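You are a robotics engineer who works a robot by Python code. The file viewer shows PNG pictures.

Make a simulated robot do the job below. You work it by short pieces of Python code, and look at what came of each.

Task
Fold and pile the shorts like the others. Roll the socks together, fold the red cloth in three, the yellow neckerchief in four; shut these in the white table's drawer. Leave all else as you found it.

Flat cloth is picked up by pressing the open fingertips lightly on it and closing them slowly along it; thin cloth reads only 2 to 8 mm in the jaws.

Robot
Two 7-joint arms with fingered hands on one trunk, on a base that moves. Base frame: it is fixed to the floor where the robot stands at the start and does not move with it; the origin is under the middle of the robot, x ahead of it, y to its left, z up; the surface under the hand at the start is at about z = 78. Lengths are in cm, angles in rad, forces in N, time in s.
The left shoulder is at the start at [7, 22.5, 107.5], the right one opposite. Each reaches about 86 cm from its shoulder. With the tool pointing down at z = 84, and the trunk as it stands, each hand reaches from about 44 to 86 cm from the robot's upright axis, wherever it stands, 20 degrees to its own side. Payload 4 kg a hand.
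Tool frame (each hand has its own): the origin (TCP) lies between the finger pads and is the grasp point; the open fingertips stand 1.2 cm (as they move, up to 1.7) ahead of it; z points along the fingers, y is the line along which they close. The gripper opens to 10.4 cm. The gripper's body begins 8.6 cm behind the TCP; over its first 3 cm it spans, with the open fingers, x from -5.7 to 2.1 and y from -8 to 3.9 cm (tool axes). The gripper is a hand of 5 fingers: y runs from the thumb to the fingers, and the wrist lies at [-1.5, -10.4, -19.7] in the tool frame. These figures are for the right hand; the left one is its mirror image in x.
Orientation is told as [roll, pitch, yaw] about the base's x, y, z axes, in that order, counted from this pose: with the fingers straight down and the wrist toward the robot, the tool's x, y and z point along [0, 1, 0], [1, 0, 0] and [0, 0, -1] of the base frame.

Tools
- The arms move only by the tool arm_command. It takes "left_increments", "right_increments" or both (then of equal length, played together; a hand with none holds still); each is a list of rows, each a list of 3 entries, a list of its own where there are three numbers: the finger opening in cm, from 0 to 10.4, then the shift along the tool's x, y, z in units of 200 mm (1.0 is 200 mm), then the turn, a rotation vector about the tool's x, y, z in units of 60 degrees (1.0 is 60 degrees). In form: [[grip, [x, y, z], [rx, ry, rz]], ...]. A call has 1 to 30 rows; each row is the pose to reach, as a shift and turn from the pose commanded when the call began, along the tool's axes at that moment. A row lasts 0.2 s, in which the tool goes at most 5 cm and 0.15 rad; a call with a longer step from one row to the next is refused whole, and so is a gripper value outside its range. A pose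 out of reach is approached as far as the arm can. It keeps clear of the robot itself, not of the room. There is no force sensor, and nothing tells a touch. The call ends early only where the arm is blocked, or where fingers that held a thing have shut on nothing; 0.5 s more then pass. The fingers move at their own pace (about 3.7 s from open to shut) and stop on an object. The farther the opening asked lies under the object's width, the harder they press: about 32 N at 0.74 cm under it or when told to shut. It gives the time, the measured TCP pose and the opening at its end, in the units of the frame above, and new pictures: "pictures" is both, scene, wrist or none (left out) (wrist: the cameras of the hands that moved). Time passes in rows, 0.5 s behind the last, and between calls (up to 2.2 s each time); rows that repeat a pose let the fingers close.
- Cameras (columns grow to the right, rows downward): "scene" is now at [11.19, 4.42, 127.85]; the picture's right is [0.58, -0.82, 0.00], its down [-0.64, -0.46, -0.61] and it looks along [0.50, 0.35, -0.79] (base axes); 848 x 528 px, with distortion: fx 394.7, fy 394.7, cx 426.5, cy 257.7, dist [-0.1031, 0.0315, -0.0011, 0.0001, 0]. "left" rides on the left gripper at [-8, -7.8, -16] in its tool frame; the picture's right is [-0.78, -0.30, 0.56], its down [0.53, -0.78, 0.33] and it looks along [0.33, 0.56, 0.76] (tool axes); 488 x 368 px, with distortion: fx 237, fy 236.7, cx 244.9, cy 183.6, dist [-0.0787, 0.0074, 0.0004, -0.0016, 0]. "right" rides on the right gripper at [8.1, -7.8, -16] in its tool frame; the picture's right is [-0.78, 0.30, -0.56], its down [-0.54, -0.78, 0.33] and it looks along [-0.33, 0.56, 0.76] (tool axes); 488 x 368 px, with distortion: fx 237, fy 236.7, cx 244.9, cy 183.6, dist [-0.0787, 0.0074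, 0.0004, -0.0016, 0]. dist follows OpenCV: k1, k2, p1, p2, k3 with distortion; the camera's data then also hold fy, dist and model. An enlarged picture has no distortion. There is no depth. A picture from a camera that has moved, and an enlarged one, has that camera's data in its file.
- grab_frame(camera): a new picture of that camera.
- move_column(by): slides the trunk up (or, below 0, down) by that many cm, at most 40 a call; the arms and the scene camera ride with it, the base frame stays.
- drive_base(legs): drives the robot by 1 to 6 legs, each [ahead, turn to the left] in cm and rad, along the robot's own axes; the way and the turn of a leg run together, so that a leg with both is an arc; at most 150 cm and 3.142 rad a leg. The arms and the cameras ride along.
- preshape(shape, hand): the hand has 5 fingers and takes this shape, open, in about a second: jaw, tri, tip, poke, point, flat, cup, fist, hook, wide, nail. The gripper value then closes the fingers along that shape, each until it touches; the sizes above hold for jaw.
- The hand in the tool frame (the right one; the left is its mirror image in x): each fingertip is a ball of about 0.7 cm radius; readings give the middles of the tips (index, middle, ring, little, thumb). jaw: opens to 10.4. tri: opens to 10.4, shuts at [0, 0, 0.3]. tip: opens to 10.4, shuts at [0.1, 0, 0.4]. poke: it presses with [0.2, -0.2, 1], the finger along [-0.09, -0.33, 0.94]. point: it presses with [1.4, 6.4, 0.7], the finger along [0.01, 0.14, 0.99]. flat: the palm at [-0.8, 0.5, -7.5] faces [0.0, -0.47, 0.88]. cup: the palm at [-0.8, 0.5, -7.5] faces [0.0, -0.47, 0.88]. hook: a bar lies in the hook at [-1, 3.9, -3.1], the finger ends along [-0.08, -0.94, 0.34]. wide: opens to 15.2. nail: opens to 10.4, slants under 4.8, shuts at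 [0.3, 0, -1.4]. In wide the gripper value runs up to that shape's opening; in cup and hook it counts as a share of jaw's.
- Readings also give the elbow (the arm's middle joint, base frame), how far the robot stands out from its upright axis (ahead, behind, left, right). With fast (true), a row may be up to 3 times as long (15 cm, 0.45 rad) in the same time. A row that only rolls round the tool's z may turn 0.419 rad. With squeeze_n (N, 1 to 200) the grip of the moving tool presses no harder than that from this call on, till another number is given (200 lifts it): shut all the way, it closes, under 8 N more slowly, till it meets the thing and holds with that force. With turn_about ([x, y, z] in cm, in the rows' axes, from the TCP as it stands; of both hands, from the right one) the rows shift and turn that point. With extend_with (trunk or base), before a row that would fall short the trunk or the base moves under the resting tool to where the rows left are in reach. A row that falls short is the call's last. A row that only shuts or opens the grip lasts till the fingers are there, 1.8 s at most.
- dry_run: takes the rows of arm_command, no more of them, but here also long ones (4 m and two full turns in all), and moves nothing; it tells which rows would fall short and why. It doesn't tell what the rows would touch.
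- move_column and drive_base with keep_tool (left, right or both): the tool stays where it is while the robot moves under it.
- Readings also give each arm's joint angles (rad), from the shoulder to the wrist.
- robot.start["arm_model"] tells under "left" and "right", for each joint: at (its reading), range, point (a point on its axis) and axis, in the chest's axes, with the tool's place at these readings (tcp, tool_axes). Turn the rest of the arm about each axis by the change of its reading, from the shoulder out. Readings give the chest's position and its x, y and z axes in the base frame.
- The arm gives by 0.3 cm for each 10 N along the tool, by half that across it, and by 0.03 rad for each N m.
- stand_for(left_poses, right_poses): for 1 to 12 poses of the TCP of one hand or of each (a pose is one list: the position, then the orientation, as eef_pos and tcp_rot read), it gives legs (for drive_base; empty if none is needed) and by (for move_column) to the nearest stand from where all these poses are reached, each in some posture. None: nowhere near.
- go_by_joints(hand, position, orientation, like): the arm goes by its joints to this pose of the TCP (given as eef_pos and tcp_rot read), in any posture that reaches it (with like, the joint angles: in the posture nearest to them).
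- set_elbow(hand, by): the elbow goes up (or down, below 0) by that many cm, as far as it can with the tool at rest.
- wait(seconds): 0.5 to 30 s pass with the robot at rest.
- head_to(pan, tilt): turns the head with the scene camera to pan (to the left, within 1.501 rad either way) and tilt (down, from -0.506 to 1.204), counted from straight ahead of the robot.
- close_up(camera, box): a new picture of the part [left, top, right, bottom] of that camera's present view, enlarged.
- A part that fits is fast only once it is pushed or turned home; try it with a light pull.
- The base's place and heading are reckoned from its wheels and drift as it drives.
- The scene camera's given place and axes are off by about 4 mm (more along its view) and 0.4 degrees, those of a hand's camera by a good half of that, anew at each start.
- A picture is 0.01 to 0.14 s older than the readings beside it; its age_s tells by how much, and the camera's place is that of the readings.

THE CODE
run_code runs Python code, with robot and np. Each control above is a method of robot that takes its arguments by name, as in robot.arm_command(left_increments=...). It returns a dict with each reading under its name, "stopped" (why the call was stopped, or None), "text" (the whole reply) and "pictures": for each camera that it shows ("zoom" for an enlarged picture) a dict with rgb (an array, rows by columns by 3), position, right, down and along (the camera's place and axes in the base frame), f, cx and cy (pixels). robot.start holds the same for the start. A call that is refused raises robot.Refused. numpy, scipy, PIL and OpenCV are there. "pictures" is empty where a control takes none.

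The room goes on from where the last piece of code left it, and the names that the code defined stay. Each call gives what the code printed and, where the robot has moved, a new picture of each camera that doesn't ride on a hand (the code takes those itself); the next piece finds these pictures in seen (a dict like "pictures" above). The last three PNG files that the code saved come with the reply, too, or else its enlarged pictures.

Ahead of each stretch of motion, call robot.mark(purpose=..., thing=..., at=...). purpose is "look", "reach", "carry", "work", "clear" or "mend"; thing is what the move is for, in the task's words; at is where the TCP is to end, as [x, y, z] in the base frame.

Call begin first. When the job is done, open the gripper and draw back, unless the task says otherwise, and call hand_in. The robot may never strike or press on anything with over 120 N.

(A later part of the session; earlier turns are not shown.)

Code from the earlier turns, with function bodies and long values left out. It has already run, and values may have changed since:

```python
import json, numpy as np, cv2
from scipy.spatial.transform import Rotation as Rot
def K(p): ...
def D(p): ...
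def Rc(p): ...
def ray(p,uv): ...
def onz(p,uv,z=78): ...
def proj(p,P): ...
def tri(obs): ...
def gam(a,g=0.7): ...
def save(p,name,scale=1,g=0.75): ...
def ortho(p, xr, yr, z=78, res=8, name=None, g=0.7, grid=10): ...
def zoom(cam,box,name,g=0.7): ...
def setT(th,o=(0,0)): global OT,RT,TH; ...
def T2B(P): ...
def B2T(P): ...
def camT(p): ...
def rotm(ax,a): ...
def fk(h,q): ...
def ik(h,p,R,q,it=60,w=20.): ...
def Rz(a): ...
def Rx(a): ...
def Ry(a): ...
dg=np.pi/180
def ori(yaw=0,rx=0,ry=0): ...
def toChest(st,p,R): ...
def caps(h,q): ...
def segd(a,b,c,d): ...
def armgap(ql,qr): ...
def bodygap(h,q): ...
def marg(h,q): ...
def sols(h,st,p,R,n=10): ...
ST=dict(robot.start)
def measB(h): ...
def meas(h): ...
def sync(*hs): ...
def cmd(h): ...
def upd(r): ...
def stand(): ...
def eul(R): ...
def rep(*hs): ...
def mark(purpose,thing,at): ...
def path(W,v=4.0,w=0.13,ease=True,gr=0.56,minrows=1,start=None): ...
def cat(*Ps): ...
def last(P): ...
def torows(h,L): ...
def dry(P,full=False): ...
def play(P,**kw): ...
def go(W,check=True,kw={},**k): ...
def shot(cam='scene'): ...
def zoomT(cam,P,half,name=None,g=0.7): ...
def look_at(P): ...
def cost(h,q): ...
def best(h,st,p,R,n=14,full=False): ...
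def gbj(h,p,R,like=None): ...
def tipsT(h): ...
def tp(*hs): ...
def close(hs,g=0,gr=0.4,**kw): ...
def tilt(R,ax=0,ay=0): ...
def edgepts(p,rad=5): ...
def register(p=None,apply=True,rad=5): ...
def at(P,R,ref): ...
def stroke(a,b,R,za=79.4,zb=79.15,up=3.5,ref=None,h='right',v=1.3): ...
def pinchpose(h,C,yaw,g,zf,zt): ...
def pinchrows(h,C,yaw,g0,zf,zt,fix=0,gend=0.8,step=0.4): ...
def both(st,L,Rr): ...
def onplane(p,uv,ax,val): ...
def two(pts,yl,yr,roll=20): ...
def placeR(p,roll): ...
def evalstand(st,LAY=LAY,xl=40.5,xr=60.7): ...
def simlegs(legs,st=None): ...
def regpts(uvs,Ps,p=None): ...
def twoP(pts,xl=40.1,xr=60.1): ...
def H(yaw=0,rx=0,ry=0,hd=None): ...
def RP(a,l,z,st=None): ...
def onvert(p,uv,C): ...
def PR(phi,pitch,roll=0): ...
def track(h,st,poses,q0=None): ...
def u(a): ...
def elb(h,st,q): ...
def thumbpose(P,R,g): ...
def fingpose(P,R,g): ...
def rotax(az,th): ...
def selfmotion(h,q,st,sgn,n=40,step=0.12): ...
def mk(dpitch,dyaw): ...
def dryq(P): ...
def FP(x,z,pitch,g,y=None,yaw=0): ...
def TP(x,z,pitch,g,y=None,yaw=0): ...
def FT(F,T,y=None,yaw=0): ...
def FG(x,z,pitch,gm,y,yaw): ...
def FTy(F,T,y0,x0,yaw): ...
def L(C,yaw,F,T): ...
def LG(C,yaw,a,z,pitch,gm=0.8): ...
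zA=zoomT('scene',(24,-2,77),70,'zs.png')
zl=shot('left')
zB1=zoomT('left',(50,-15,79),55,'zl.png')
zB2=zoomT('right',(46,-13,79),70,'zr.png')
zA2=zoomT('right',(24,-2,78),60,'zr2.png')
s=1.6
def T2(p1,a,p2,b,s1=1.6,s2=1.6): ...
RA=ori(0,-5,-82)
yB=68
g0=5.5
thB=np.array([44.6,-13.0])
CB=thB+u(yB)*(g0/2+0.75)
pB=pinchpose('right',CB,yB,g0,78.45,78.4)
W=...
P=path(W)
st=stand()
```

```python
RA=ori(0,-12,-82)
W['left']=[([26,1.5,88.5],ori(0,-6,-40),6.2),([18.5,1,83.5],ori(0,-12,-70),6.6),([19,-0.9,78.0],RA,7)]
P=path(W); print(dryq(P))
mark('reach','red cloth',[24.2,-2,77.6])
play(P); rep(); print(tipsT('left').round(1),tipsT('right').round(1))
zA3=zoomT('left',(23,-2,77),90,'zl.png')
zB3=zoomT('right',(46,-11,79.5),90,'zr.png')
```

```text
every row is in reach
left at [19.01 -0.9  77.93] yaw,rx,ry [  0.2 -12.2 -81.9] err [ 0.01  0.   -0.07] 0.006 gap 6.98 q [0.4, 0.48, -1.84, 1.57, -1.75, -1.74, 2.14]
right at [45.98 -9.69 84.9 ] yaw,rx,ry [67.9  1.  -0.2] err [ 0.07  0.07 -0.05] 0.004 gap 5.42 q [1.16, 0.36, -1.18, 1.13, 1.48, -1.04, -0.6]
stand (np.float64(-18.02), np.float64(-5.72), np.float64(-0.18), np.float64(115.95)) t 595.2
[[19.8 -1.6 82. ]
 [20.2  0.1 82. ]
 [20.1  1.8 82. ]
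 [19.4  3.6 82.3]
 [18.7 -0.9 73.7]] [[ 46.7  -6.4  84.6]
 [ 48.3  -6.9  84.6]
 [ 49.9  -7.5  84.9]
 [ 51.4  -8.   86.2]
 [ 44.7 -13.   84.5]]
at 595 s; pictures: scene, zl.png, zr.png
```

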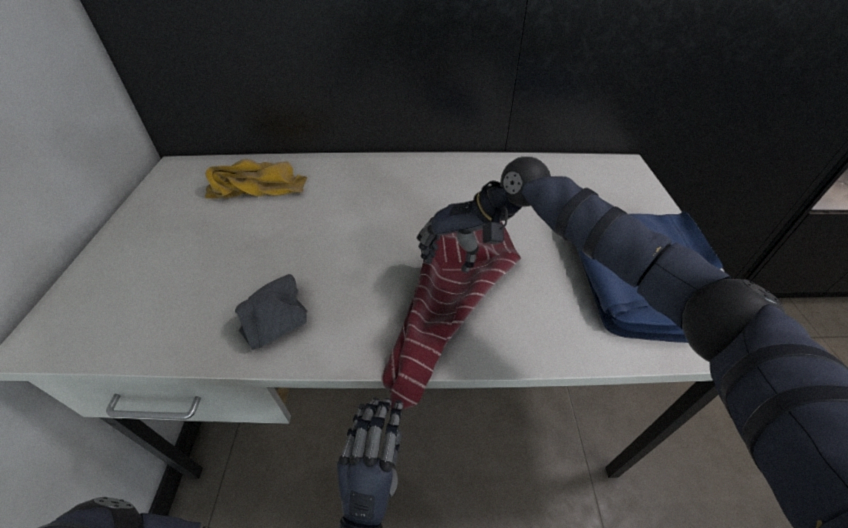

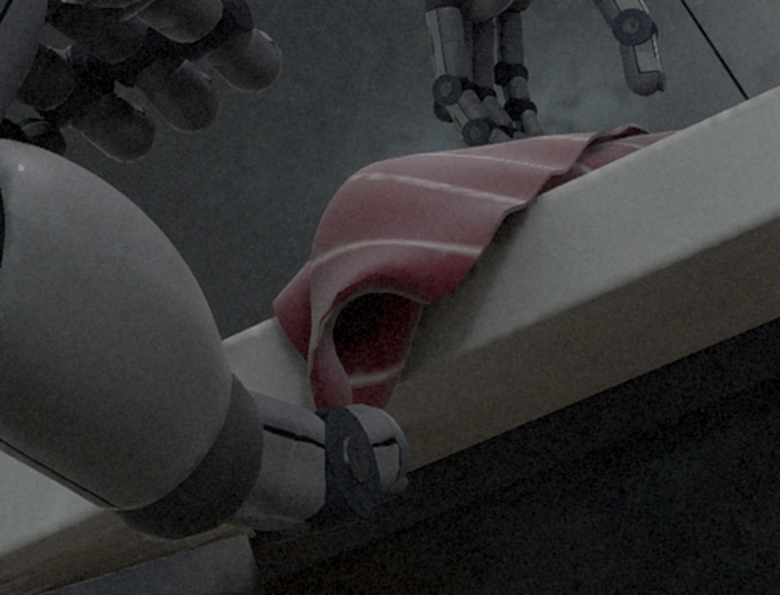

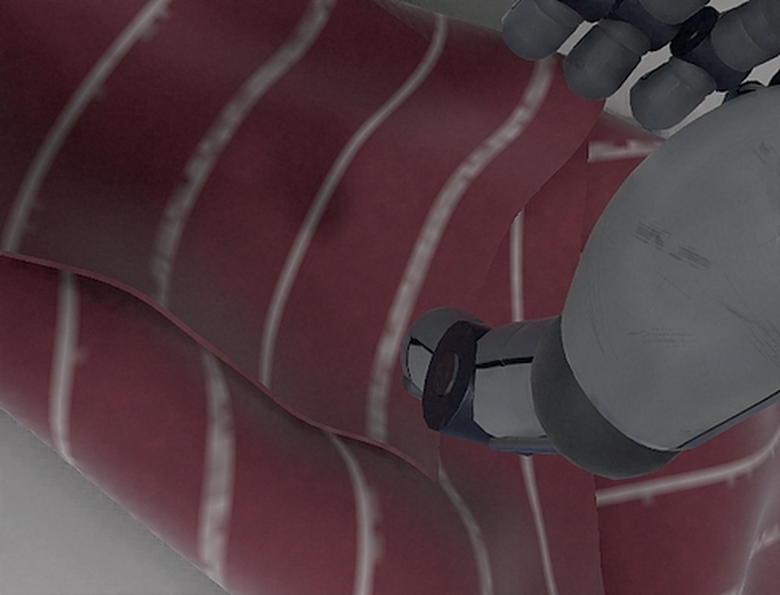

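```python
print('s1 right',T2(zA,(513,302),zA3,(478,252),1), T2(zA2,(106,462),zA3,(478,252)))
print('s2 right',T2(zA,(560,203),zA3,(522,200),1))
for a in [(470,318),(440,328),(410,330),(385,331),(355,338)]:
    print(a,'corner',T2(zA,a,zA3,(432,303),1),'arch',T2(zA,a,zA3,(370,290),1),'left',T2(zA,a,zA3,(330,320),1))
print('tube bottom',onplane(zA3,[np.array((350,405))/1.6],0,23),onplane(zA3,[np.array((350,405))/1.6],0,25))
print('B',T2(zB1,(432,372),zB3,(438,476)),T2(zB1,(418,452),zB3,(377,438)),T2(zB1,(412,580),zB3,(267,385)), T2(zB1,(85,467),zB3,(518,212)))
zz=zoomT('scene',(23,-2,77),45,'zs.png')
```

```text
s1 right (array([22.78, -4.31, 76.94]), [0.04, 0.04]) (array([22.38, -4.33, 76.83]), [0.05, 0.05])
s2 right (array([25.08, -5.65, 78.07]), [0.0, 0.0])
(470, 318) corner (array([22.6 , -3.04, 76.32]), [0.12, 0.12]) arch (array([22.18, -2.53, 77.04]), [0.67, 0.67]) left (array([22.13, -2.01, 76.82]), [1.2, 1.2])
(440, 328) corner (array([22.38, -2.64, 76.3 ]), [0.3, 0.3]) arch (array([21.99, -2.14, 77.  ]), [0.25, 0.25]) left (array([21.97, -1.62, 76.77]), [0.78, 0.78])
(410, 330) corner (array([22.36, -2.23, 76.31]), [0.71, 0.71]) arch (array([22.  , -1.72, 77.01]), [0.15, 0.15]) left (array([22.  , -1.2 , 76.77]), [0.37, 0.37])
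(385, 331) corner (array([22.36, -1.89, 76.34]), [1.05, 1.05]) arch (array([22.02, -1.38, 77.03]), [0.49, 0.49]) left (array([22.04, -0.85, 76.79]), [0.04, 0.04])
(355, 338) corner (array([22.2 , -1.49, 76.35]), [1.46, 1.46]) arch (array([21.89, -0.99, 77.03]), [0.9, 0.9]) left (array([21.94, -0.45, 76.78]), [0.38, 0.38])
tube bottom [[23.   -0.31 75.13]] [[25.    0.14 75.35]]
B (array([ 45.99, -14.88,  81.39]), [0.04, 0.04]) (array([ 44.72, -14.13,  81.18]), [0.02, 0.02]) (array([ 42.41, -13.13,  81.17]), [0.01, 0.01]) (array([48.23, -9.31, 81.05]), [0.04, 0.04])
at 595 s; pictures: zs.png
```

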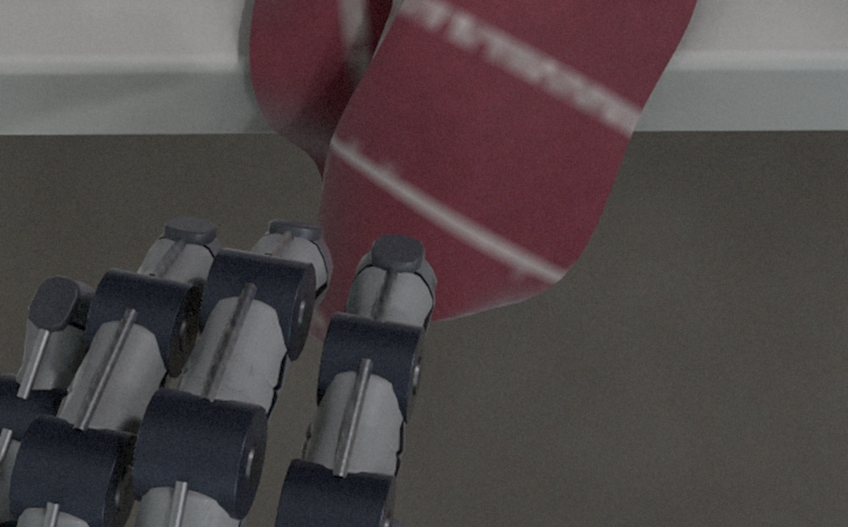

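```python
P1=path({'left':[([21.3,-2.9,77.8],RA,7),([23.8,-3.4,77.9],RA,6.2)]},v=2)
P2=path({'left':[([23.8,-3.4,78.0],RA,0)]},gr=0.5,ease=False,start=last(P1))
P=cat(P1,P2); P['left']+= [P['left'][-1]]*2
print(dryq(P)); mark('reach','red cloth',[23.8,-3.4,78])
play(P); rep('left'); print(tipsT('left').round(1))
zoomT('left',(23.8,-3,77.5),90,'zl.png')
zz=zoomT('scene',(24,-2,77),60,'zs.png')
```

```text
every row is in reach
left at [23.84 -3.39 77.97] yaw,rx,ry [  0.  -12.3 -81.7] err [ 0.04  0.01 -0.03] 0.007 gap 0.47 q [0.45, 0.41, -1.78, 1.48, -1.68, -1.66, 2.17]
stand (np.float64(-18.03), np.float64(-5.74), np.float64(-0.18), np.float64(115.95)) t 600.5
[[24.3 -4.2 79.4]
 [24.4 -2.3 78.7]
 [24.5 -0.8 78.6]
 [23.7  1.1 78.8]
 [23.7 -3.5 78.5]]
at 601 s; pictures: scene, zl.png, zs.png
```

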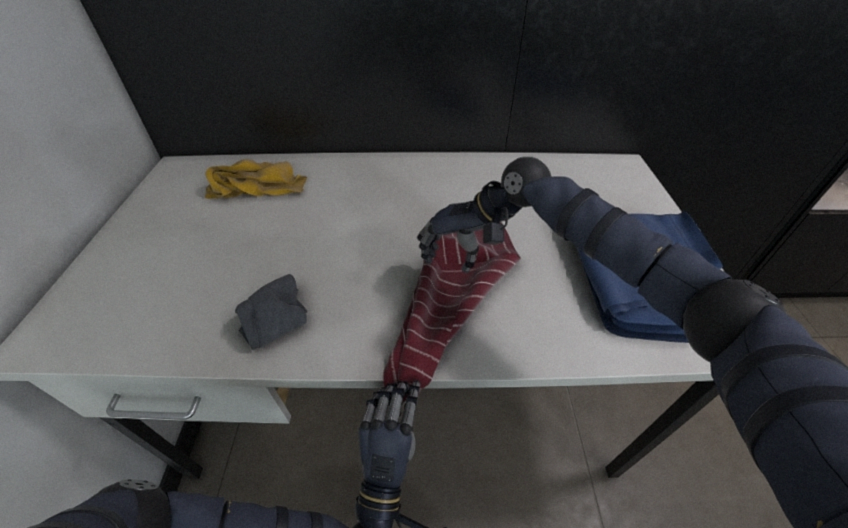

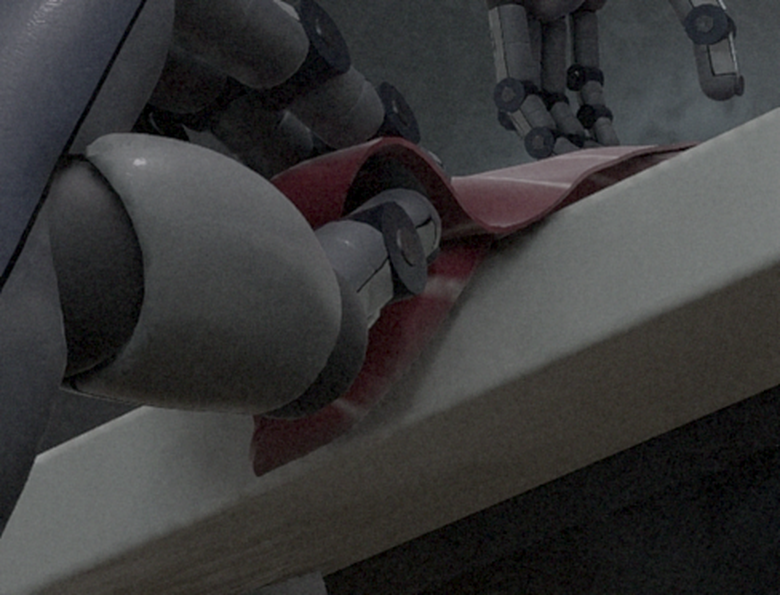

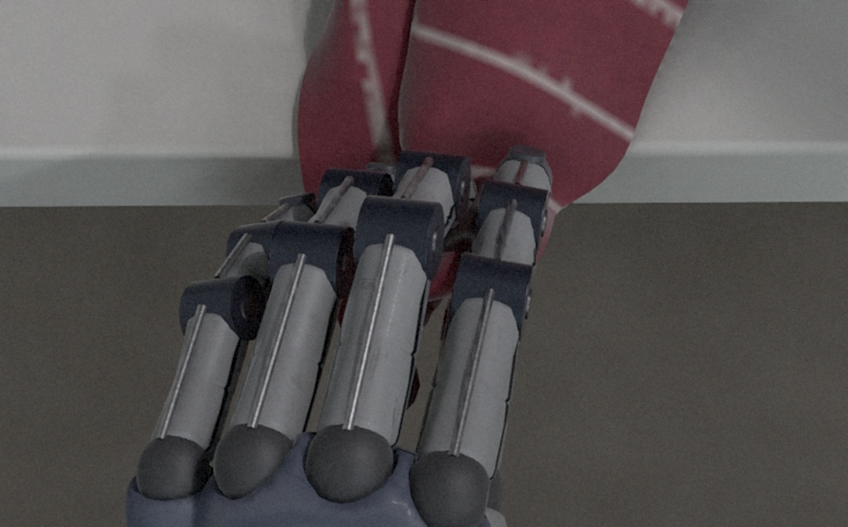

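```python
W={'left':[([24.5,-3,86],ori(0,-14,-74)),([30,-2,101],ori(0,-18,-58)),([37,-1,116],ori(0,-25,-42))],
   'right':[([45,-14,88],ori(45,12,-3),5),([43,-22,91],ori(20,35,-8),4.5),([40,-26,92],ori(0,58,-12),4)]}
P=path(W,v=3.5); print(dryq(P))
st=stand()
for h in W:
    tr=track(h,st,[(p,R) for p,R,g in P[h]],ST[h+'_joint angles']); print(h,[ (np.round(q,2).tolist(),round(e,2)) for q,e in tr[::5]+tr[-1:]])
if 'every row' in dryq(P):
    mark('work','red cloth',[37,-1,116]); play(P); rep()
    z1=zoomT('scene',(40,-6,96),170,'zs.png'); r1=shot('right'); save(r1,'r.png',1.6); l1=shot('left'); save(l1,'l.png',1.6)
```

```text
every row is in reach
left [([0.46, 0.42, -1.78, 1.52, -1.68, -1.65, 2.15], np.float64(0.02)), ([0.6, 0.63, -1.68, 2.11, -1.35, -1.43, 1.84], np.float64(0.01)), ([1.01, 0.72, -1.27, 2.44, -0.3, -1.35, 1.53], np.float64(0.01)), ([1.3, 0.72, -1.05, 2.28, 0.35, -1.26, 1.43], np.float64(0.0))]
right [([1.15, 0.39, -1.18, 1.18, 1.46, -1.01, -0.54], np.float64(0.0)), ([1.0, 0.72, -1.06, 1.57, 1.29, -0.75, 0.09], np.float64(0.01)), ([0.72, 0.98, -0.87, 1.7, 1.61, -0.46, 0.24], np.float64(0.02)), ([0.53, 1.02, -0.71, 1.7, 1.96, -0.41, 0.13], np.float64(0.01))]
left at [ 37.05  -0.97 116.04] yaw,rx,ry [ -0.  -25.1 -42.2] err [0.05 0.03 0.04] 0.004 gap 0.31 q [1.32, 0.74, -1.07, 2.28, 0.35, -1.25, 1.45]
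right at [ 40.05 -25.97  91.98] yaw,rx,ry [  0.3  58.  -12. ] err [ 0.05  0.03 -0.02] 0.004 gap 4.06 q [0.53, 1.02, -0.7, 1.7, 1.97, -0.41, 0.11]
stand (np.float64(-18.02), np.float64(-5.76), np.float64(-0.18), np.float64(115.95)) t 604.4
at 605 s; pictures: scene, zs.png, r.png, l.png
```

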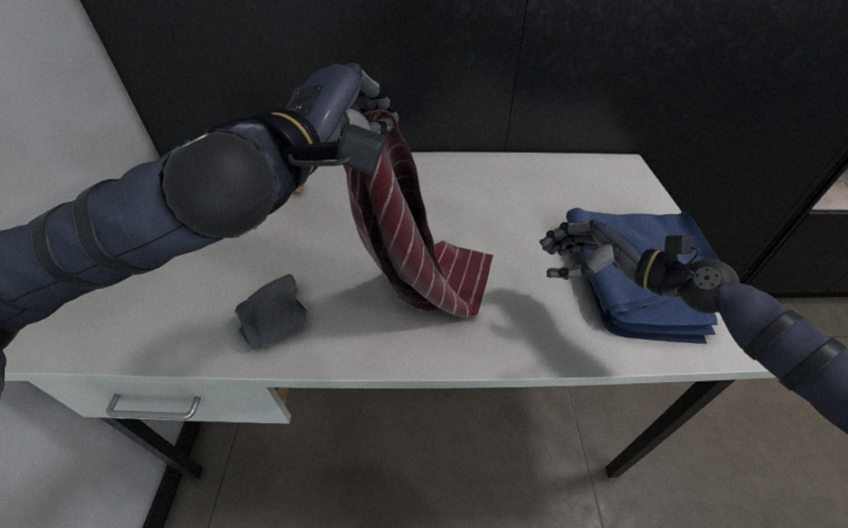

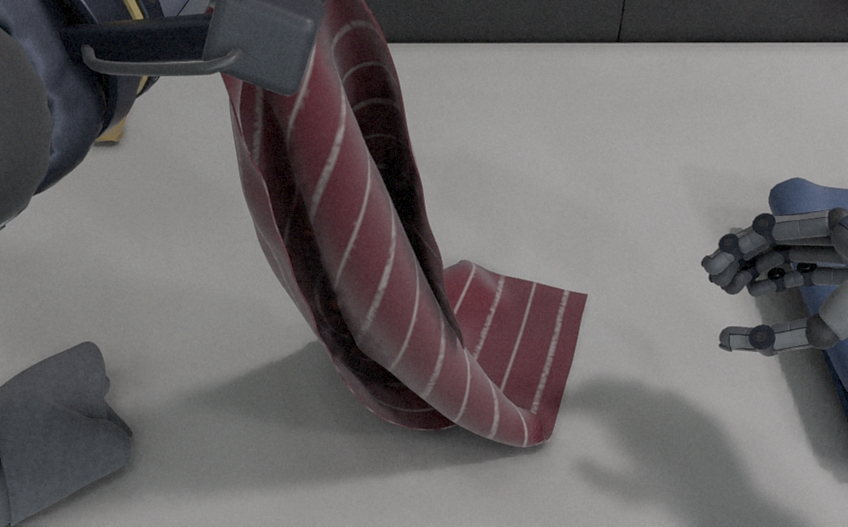

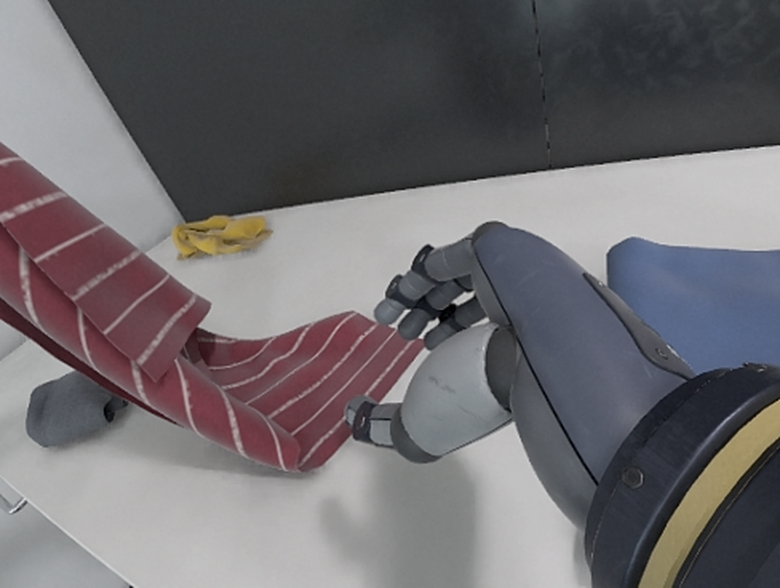

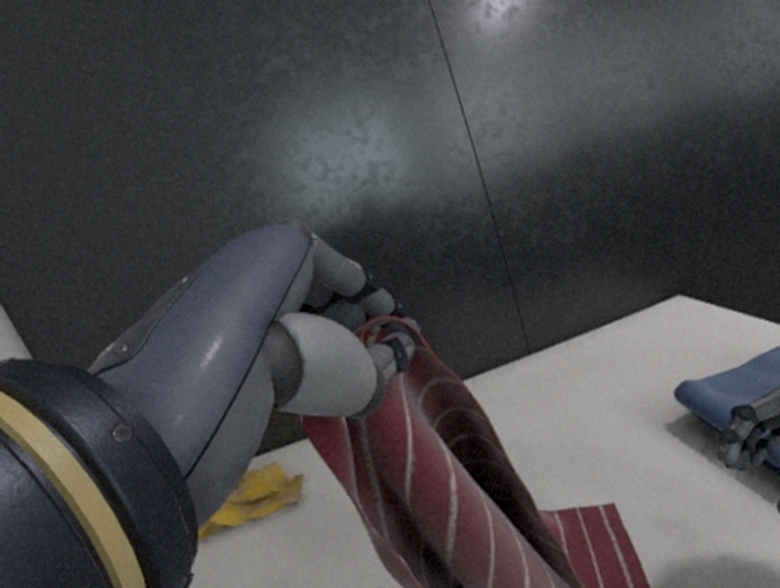

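```python
X,e=T2(z1,(463,350),r1,(155,380),1,1.6); print(X,e)
zs=zoomT('scene',X+[0,2,6],60,'zs.png'); zr=zoomT('right',X+[0,1,3],65,'zr.png'); zl=zoomT('left',X+[0,2,8],60,'zl.png')
```

```text
[37.03 -8.41 91.13] [0.11, 0.11]
at 605 s; pictures: zs.png, zr.png, zl.png
```

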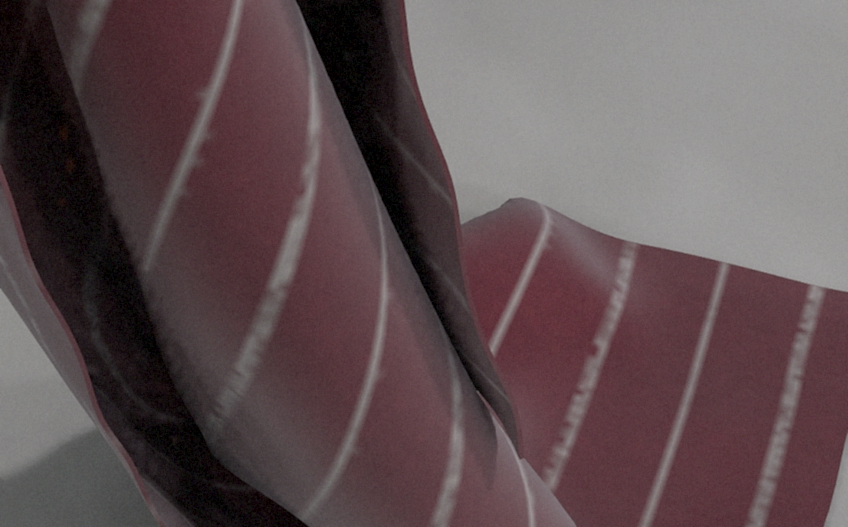

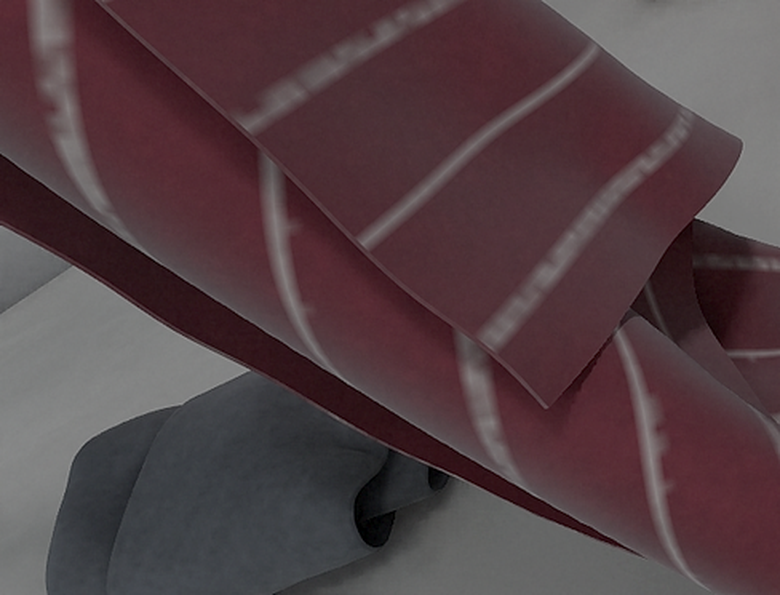

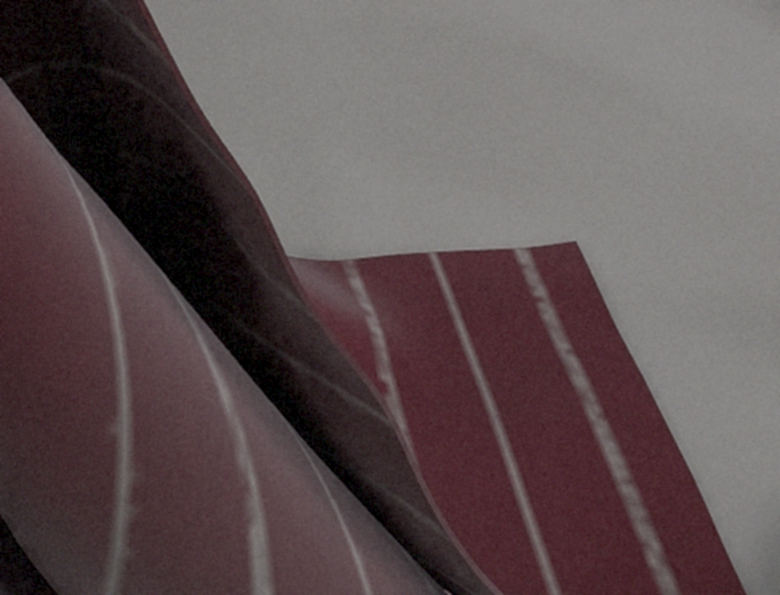

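```python
print('B',T2(zs,(521,458),zr,(548,407),1))
print('s10',T2(zs,(508,405),zr,(487,347),1))
print('s9',T2(zs,(472,312),zr,(365,247),1),T2(zl,(447,540),zr,(365,247)))
print('s8',T2(zs,(452,203),zr,(247,132),1),T2(zl,(395,425),zr,(247,132)))
print('s7',T2(zl,(308,308),r1,(73,298)),'s6',T2(zl,(235,172),r1,(35,262)))
# roll stripes
print('roll a',T2(zs,(455,400),zr,(490,430),1),T2(zs,(455,370),zr,(468,345),1))
print('roll b',T2(zs,(385,290),zr,(290,290),1),T2(zs,(380,210),zr,(272,165),1))
for P_ in [(39,-7,96),(41,-7,96),(43,-7,96)]:
    print(P_,proj(zr,P_)*1.6)
zs2=zoomT('scene',(39,-4,104),85,'zs.png')
print(ST['left_fingertips'])
```

```text
B (array([36.98, -8.54, 91.07]), [0.22, 0.22])
s10 (array([37.05, -8.2 , 92.77]), [0.19, 0.19])
s9 (array([37.06, -7.35, 95.59]), [0.22, 0.22]) (array([37.14, -7.21, 95.5 ]), [0.23, 0.23])
s8 (array([37.23, -6.88, 98.46]), [0.3, 0.3]) (array([37.24, -6.89, 98.39]), [0.26, 0.26])
s7 (array([38.21, -6.34, 98.99]), [1.18, 1.18]) s6 (array([ 38.27,  -5.73, 102.16]), [1.43, 1.43])
roll a (array([36.93, -7.23, 91.66]), [1.17, 1.17]) (array([37.43, -7.09, 92.88]), [0.61, 0.61])
roll b (array([36.58, -5.57, 95.73]), [0.93, 0.93]) (array([37.7 , -5.4 , 97.51]), [0.54, 0.54])
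(39, -7, 96) [[429.04977341 154.33121901]]
(41, -7, 96) [[509.98146428  93.98295847]]
(43, -7, 96) [[582.96390615  39.56220723]]
[[-0.58, 1.4, 0.47], [1.15, 0.83, 0.19], [2.64, 0.46, 0.01], [4.31, 0.74, -1.27], [-0.23, 0.54, -0.15]]
at 605 s; pictures: zs.png
```

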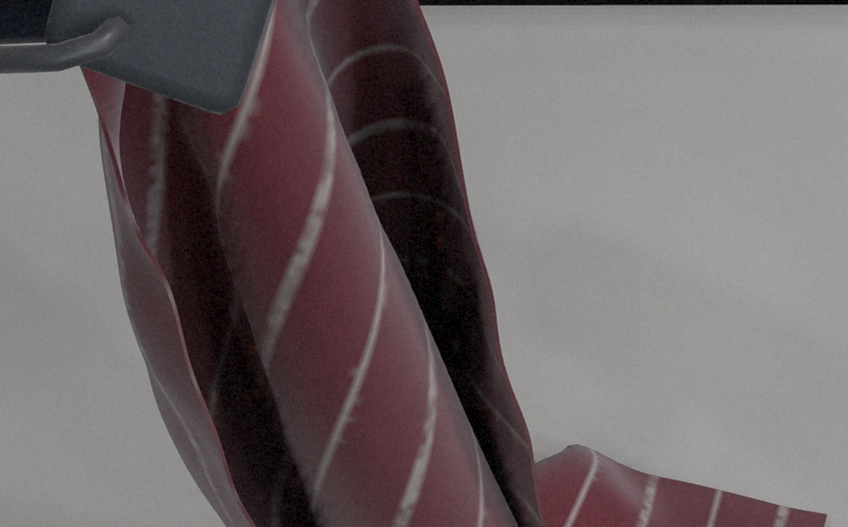

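```python
RB=Rz(22*dg)@ori(-90,0,-72)
W={'right':[([34,-19,96],Rz(15*dg)@ori(-45,30,-45),3.6),thumbpose([32.8,-7.0,99.8],RB,3.2),thumbpose([35.5,-6.1,99.6],RB,3.2)]}
P1=path(W); P2=path({'right':[thumbpose([38.6,-5.9,99.3],RB,3.2)]},v=1.3,start=last(P1))
P=cat(P1,P2); print(dryq(P))
tr=track('right',stand(),[(p,R) for p,R,g in P['right']],ST['right_joint angles']); print([ (np.round(q,2).tolist(),round(e,2)) for q,e in tr[::4]+tr[-1:]])
print([ (p+R@np.array([0,g/2+0.7,0.4])).round(1).tolist() for p,R,g in P['right'][::2]])
if 'every row' in dryq(P):
    mark('reach','red cloth',P['right'][-1][0]); play(P); rep('right'); print(tipsT('right').round(1))
    zr=zoomT('right',(38,-7,97),80,'zr.png'); zl=zoomT('left',(38,-7,98),70,'zl.png')
```

```text
every row is in reach
[([0.57, 1.07, -0.8, 1.77, 1.85, -0.31, 0.28], np.float64(0.03)), ([0.26, 0.83, -0.49, 2.29, 0.25, -0.88, 1.59], np.float64(0.02)), ([0.24, 0.37, -0.62, 2.37, -0.34, -1.33, 1.8], np.float64(0.01)), ([0.21, -0.01, -0.79, 2.21, -0.92, -1.49, 2.07], np.float64(0.0)), ([0.28, -0.08, -0.77, 2.07, -0.93, -1.46, 2.13], np.float64(0.0)), ([0.33, -0.09, -0.73, 1.99, -0.89, -1.42, 2.15], np.float64(0.0)), ([0.33, -0.09, -0.73, 1.99, -0.89, -1.42, 2.15], np.float64(0.0))]
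[[42.1, -25.2, 92.7], [39.2, -23.0, 94.3], [36.7, -20.6, 95.9], [36.1, -18.3, 97.2], [35.6, -16.3, 98.3], [35.1, -14.4, 99.2], [34.7, -12.4, 99.7], [36.1, -10.7, 99.7], [37.7, -10.4, 99.5], [39.4, -10.2, 99.4], [40.4, -10.2, 99.3]]
right at [39.32 -8.17 99.33] yaw,rx,ry [-82.8  21.  -70.6] err [ 0.1   0.01 -0.06] 0.003 gap 3.47 q [0.44, 0.03, -0.84, 1.99, -0.8, -1.55, 2.26]
stand (np.float64(-18.01), np.float64(-5.73), np.float64(-0.18), np.float64(115.85)) t 610.1
[[ 40.8 -10.1  99.8]
 [ 40.2 -10.2  98.2]
 [ 39.5 -10.6  96.7]
 [ 38.  -11.6  95.6]
 [ 38.7  -5.8  99.2]]
at 610 s; pictures: scene, zr.png, zl.png
```

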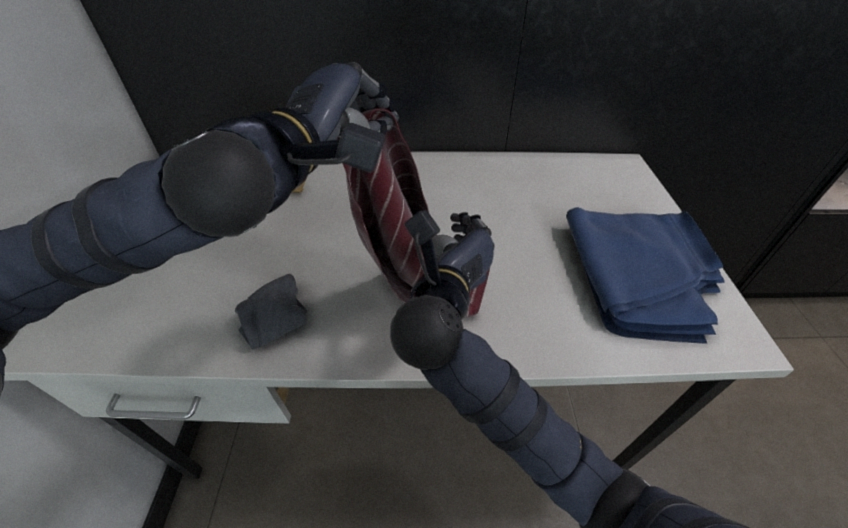

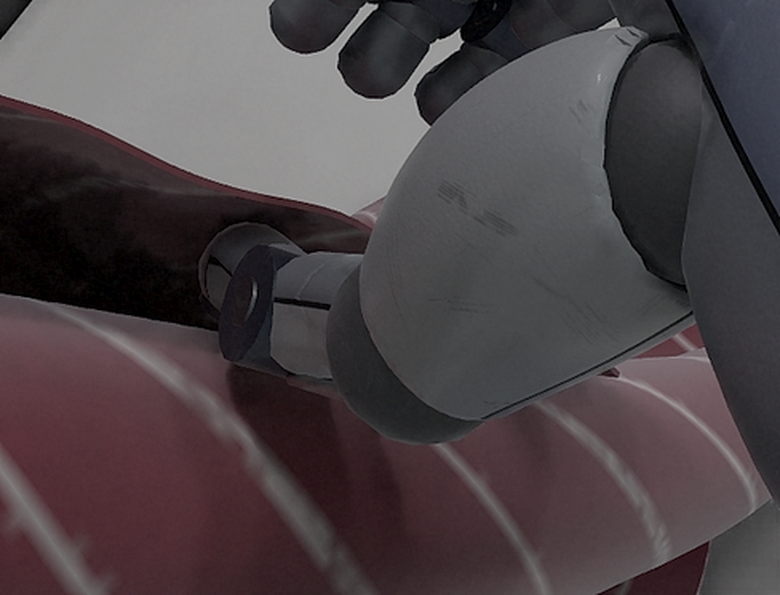

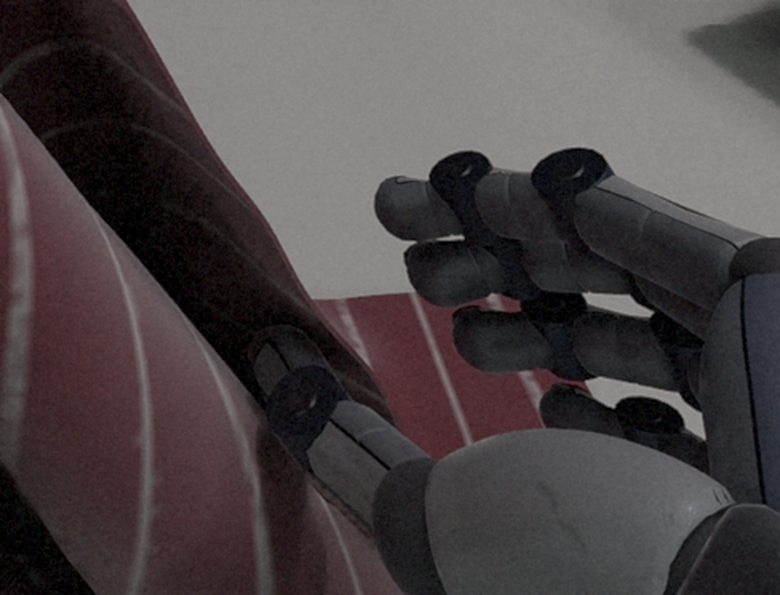

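```python
P1=path({'right':[thumbpose([39.0,-6.7,96.2],RB,3.0),thumbpose([39.1,-7.9,93.4],RB,2.4)]},v=1.3)
pe=thumbpose([39.2,-8.2,93.3],RB,0.5)
P2=path({'right':[(pe[0],RB,0)]},gr=0.5,ease=False,start=last(P1))
P=cat(P1,P2); P['right']+=[P['right'][-1]]*3
mark('reach','red cloth',pe[0]); play(P); rep('right'); print(tipsT('right').round(1))
zr=zoomT('right',(38,-8,93),80,'zr.png'); zl=zoomT('left',(38,-8,94),60,'zl.png')
```

```text
right at [39.4  -9.16 93.35] yaw,rx,ry [-82.8  21.1 -70.6] err [ 0.09  0.08 -0.04] 0.005 gap 0.0 q [0.35, 0.1, -0.86, 1.92, -0.84, -1.43, 2.4]
stand (np.float64(-18.02), np.float64(-5.74), np.float64(-0.18), np.float64(115.89)) t 613.7
[[ 40.3  -9.4  93.8]
 [ 39.4  -9.2  92.2]
 [ 38.6  -9.5  90.7]
 [ 37.2 -10.2  89.7]
 [ 39.7  -8.5  93.4]]
at 614 s; pictures: scene, zr.png, zl.png
```

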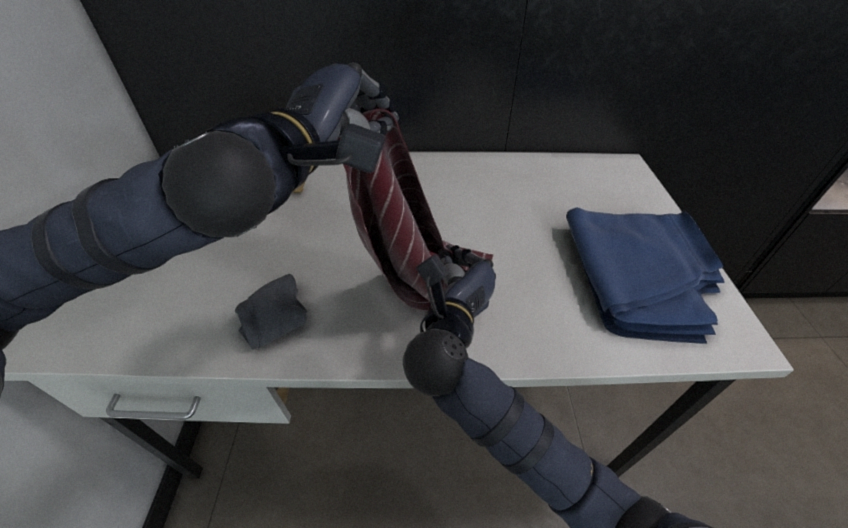

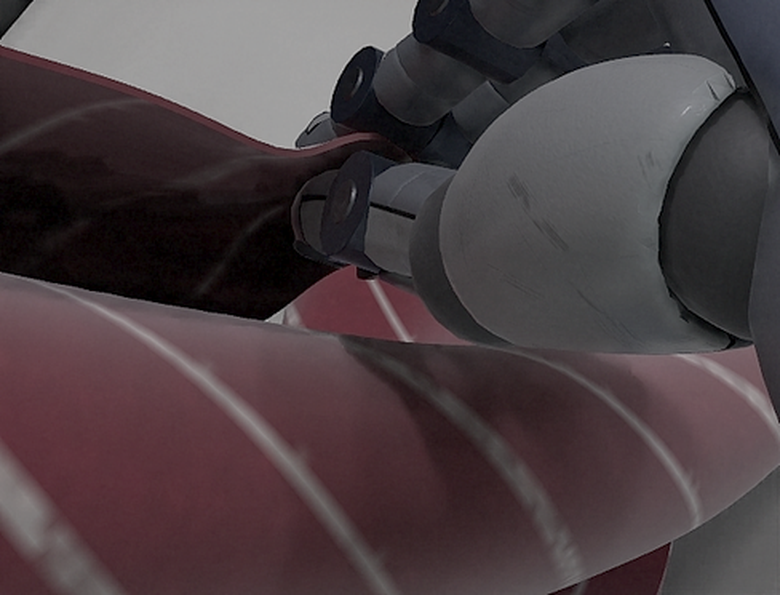

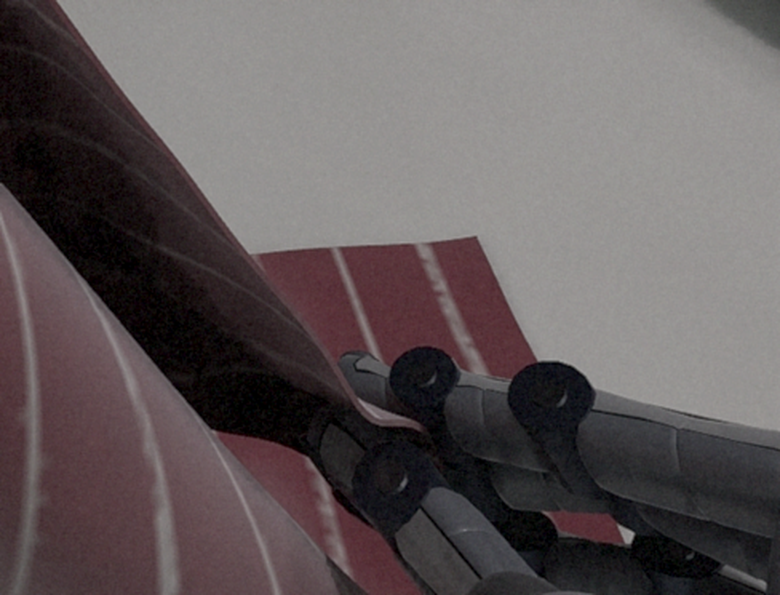

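```python
st=stand()
for X_,z_ in [(34,128),(28,128),(23,126),(23,118),(23,108),(23,100)]:
    print(X_,z_,[(p,r,both(st,([X_,3,z_],ori(0,-r,p)),([X_,-21.5,z_],ori(0,r,p)))) for p,r in [(-45,30),(-65,30),(-80,40)]])
```

```text
34 128 [(-45, 30, (0.25, 20.5, 18.4)), (-65, 30, (0.13, 20.5, 17.3)), (-80, 40, (0.2, 21.4, 19.4))]
28 128 [(-45, 30, (0.08, 20.5, 12.8)), (-65, 30, 'LR'), (-80, 40, 'L-')]
23 126 [(-45, 30, 'LR'), (-65, 30, 'LR'), (-80, 40, 'LR')]
23 118 [(-45, 30, 'LR'), (-65, 30, 'LR'), (-80, 40, 'LR')]
23 108 [(-45, 30, 'LR'), (-65, 30, 'LR'), (-80, 40, 'L-')]
23 100 [(-45, 30, 'LR'), (-65, 30, 'LR'), (-80, 40, (0.22, 21.4, 6.1))]
at 614 s; pictures: none, as the robot has not moved
```

```python
pl,Rl=cmd('left'); pr,Rr_=cmd('right'); d0=pr-pl; D0=np.linalg.norm(d0); print(D0)
RLh=ori(0,-42,-45); RRh=ori(0,20,-45)
from scipy.spatial.transform import Slerp
def sl(Ra,Rb,t): return Slerp([0,1],Rot.from_matrix([Ra,Rb]))([t])[0].as_matrix()
WL=[];WR=[]
for t in (0.25,0.5,0.75,1.0):
    a=pl+(np.array([35,2.5,129])-pl)*t
    th=(1-t)*np.arcsin(-d0[2]/D0); dx=(1-t)*d0[0]; Dd=23.6 if t<1 else 24.0
    r_=np.sqrt(Dd**2-dx**2); b=a+[dx,-r_*np.cos(th),-r_*np.sin(th)]
    WL.append((a,sl(Rl,RLh,t))); WR.append((b,sl(Rr_,RRh,t)))
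P=path({'left':WL,'right':WR},v=3.5); print(dryq(P))
print([round(np.linalg.norm(a[0]-b[0]),1) for a,b in zip(P['left'],P['right'])])
for h in P:
    tr=track(h,stand(),[(p,R) for p,R,g in P[h]],ST[h+'_joint angles']); print(h,[ (np.round(q,2).tolist(),round(e,2)) for q,e in tr[::5]+tr[-1:]])
if 'every row' in dryq(P):
    mark('work','red cloth',WR[-1][0]); play(P); rep()
    save(shot('right'),'r.png',1.6); save(shot('left'),'l.png',1.6)
```

```text
24.170767854331512
every row is in reach
[np.float64(24.1), np.float64(23.9), np.float64(23.7), np.float64(23.6), np.float64(23.6), np.float64(23.6), np.float64(23.6), np.float64(23.6), np.float64(23.6), np.float64(23.6), np.float64(23.6), np.float64(23.8), np.float64(23.9), np.float64(24.0)]
left [([1.32, 0.74, -1.06, 2.28, 0.37, -1.25, 1.45], np.float64(0.01)), ([1.37, 0.83, -0.95, 2.27, 0.55, -1.11, 1.42], np.float64(0.0)), ([1.42, 0.89, -0.86, 2.22, 0.74, -0.97, 1.38], np.float64(0.0)), ([1.44, 0.91, -0.83, 2.2, 0.81, -0.92, 1.35], np.float64(0.01))]
right [([0.35, 0.13, -0.85, 1.96, -0.82, -1.43, 2.35], np.float64(0.0)), ([0.57, 0.51, -0.71, 2.35, -0.32, -1.44, 1.76], np.float64(0.01)), ([1.08, 0.76, -0.51, 2.36, 0.49, -1.44, 1.23], np.float64(0.0)), ([1.32, 0.77, -0.5, 2.23, 0.76, -1.45, 0.98], np.float64(0.0))]
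left at [ 35.11   2.58 128.95] yaw,rx,ry [ -0.1 -42.  -44.7] err [ 0.11  0.08 -0.05] 0.004 gap 0.31 q [1.44, 0.91, -0.83, 2.19, 0.82, -0.92, 1.34]
right at [ 35.08 -21.41 129.05] yaw,rx,ry [ -0.2  20.  -45.2] err [0.08 0.09 0.05] 0.004 gap 0.0 q [1.32, 0.76, -0.5, 2.23, 0.76, -1.45, 0.98]
stand (np.float64(-18.02), np.float64(-5.74), np.float64(-0.18), np.float64(115.94)) t 617.3
at 618 s; pictures: scene, r.png, l.png
```

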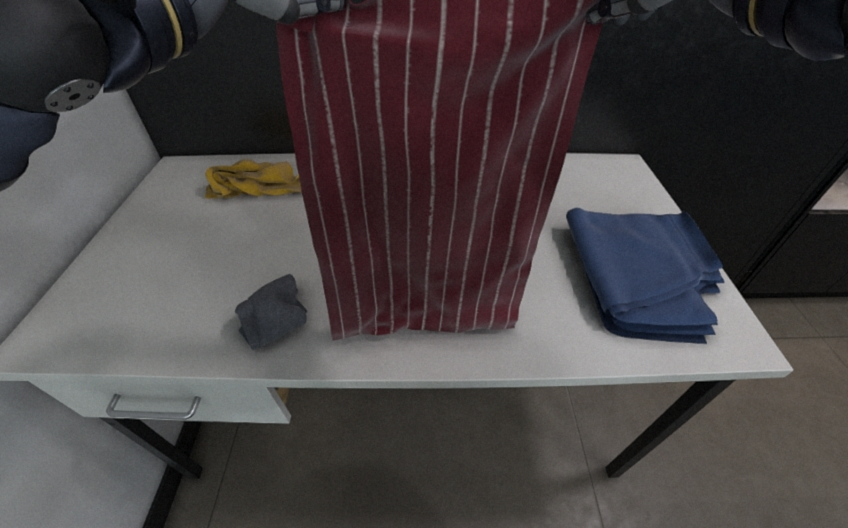

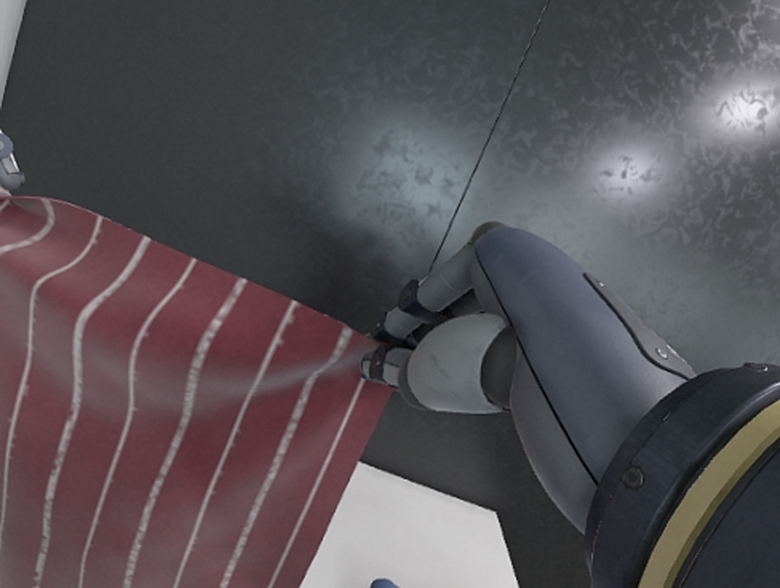

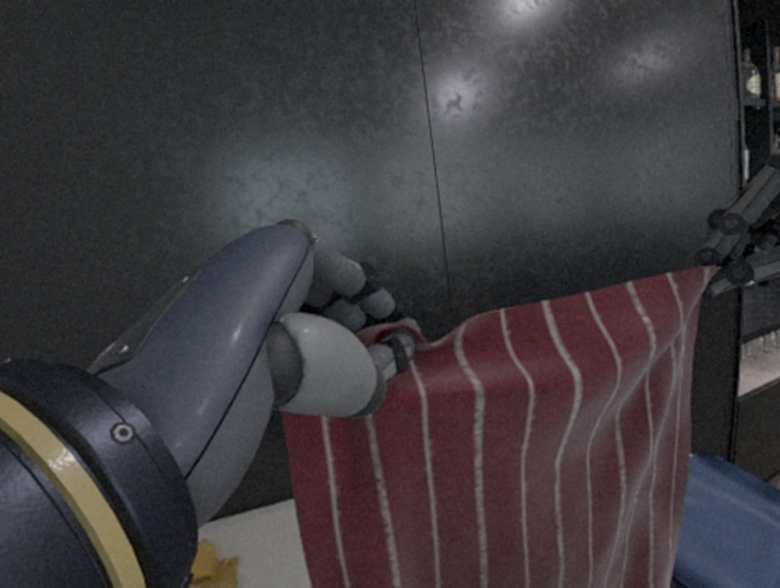

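```python
p=shot()
print(onplane(p,[(333,340),(408,329),(517,326),(279,28),(600,25),(305,210),(560,180)],0,35.5))
zoomT('right',(35,4,127),60,'zr.png'); zoomT('left',(35,3,128),70,'zl.png'); zoomT('scene',(35,3,126),70,'zs.png');
```

```text
[[ 35.5   11.24  76.02]
 [ 35.5   -2.67  79.59]
 [ 35.5  -21.84  80.29]
 [ 35.5    7.89 127.62]
 [ 35.5  -22.2  127.94]
 [ 35.5    9.81 106.03]
 [ 35.5  -22.22 110.57]]
at 620 s; pictures: zr.png, zl.png, zs.png
```

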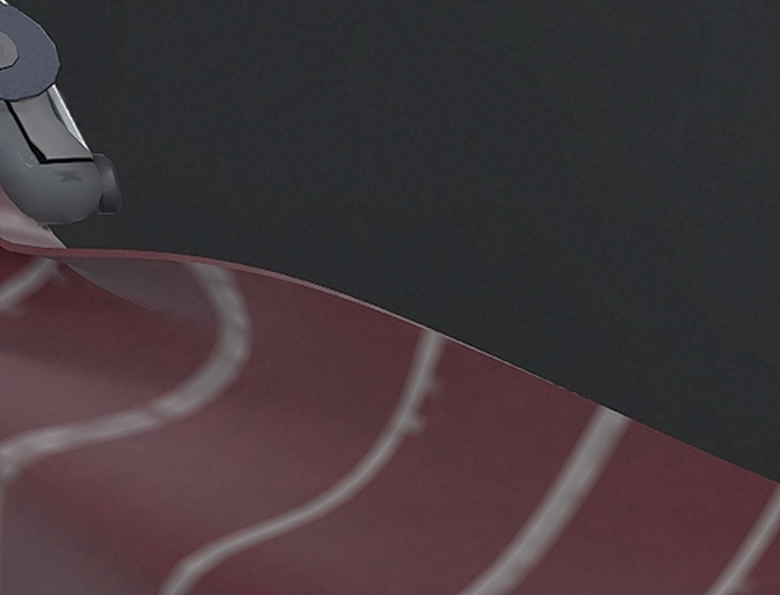

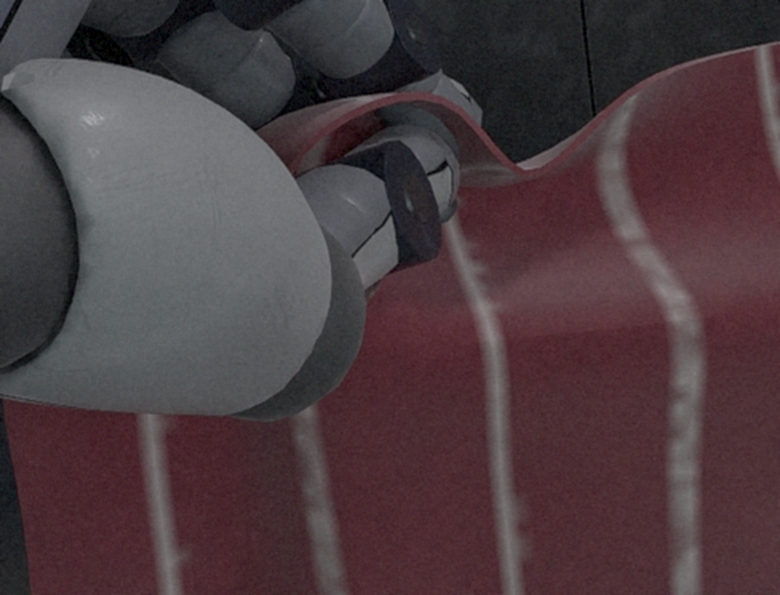

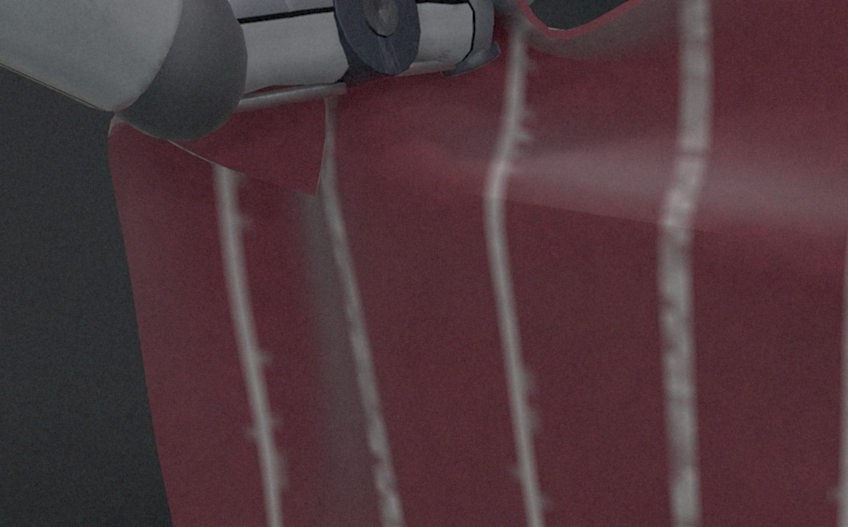

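```python
mark('work','red cloth',[21,-26,119])
upd(robot.drive_base(legs=[[-14,0]])); sync()
rep()
pl,_=cmd('left'); pr,_=cmd('right')
W={'left':[([pl[0]+1,-2.4,119],ori(0,-15,-35))],'right':[([pl[0]+1,-26.4,119],ori(0,15,-35))]}
P=path(W,v=3); t=dryq(P); print(t)
if 'every row' in t:
    play(P); rep()
    zoomT('left',cmd('left')[0],80,'zl.png'); zoomT('scene',(23,5,116),90,'zs.png')
```

```text
left at [ 20.92   2.57 128.89] yaw,rx,ry [ -0.1 -42.  -44.6] err [0. 0. 0.] 0.0 gap 0.31 q [1.44, 0.91, -0.83, 2.19, 0.82, -0.93, 1.34]
right at [ 20.88 -21.42 128.9 ] yaw,rx,ry [ -0.   19.7 -44.9] err [0. 0. 0.] 0.0 gap 0.0 q [1.32, 0.76, -0.5, 2.23, 0.76, -1.46, 0.98]
stand (np.float64(-32.19), np.float64(-5.66), np.float64(-0.26), np.float64(115.95)) t 621.9
every row is in reach
left at [ 21.83  -2.44 119.06] yaw,rx,ry [  0.  -14.9 -35.1] err [-0.09 -0.04  0.06] 0.003 gap 0.31 q [1.58, 0.57, -1.13, 2.19, 0.59, -1.57, 1.42]
right at [ 21.85 -26.41 119.  ] yaw,rx,ry [ -0.1  15.1 -35.3] err [-0.08 -0.01  0.  ] 0.006 gap 0.0 q [1.07, 0.93, -0.46, 2.26, 0.8, -1.38, 0.95]
stand (np.float64(-32.28), np.float64(-5.69), np.float64(-0.26), np.float64(115.92)) t 623.8
at 625 s; pictures: scene, zl.png, zs.png
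```

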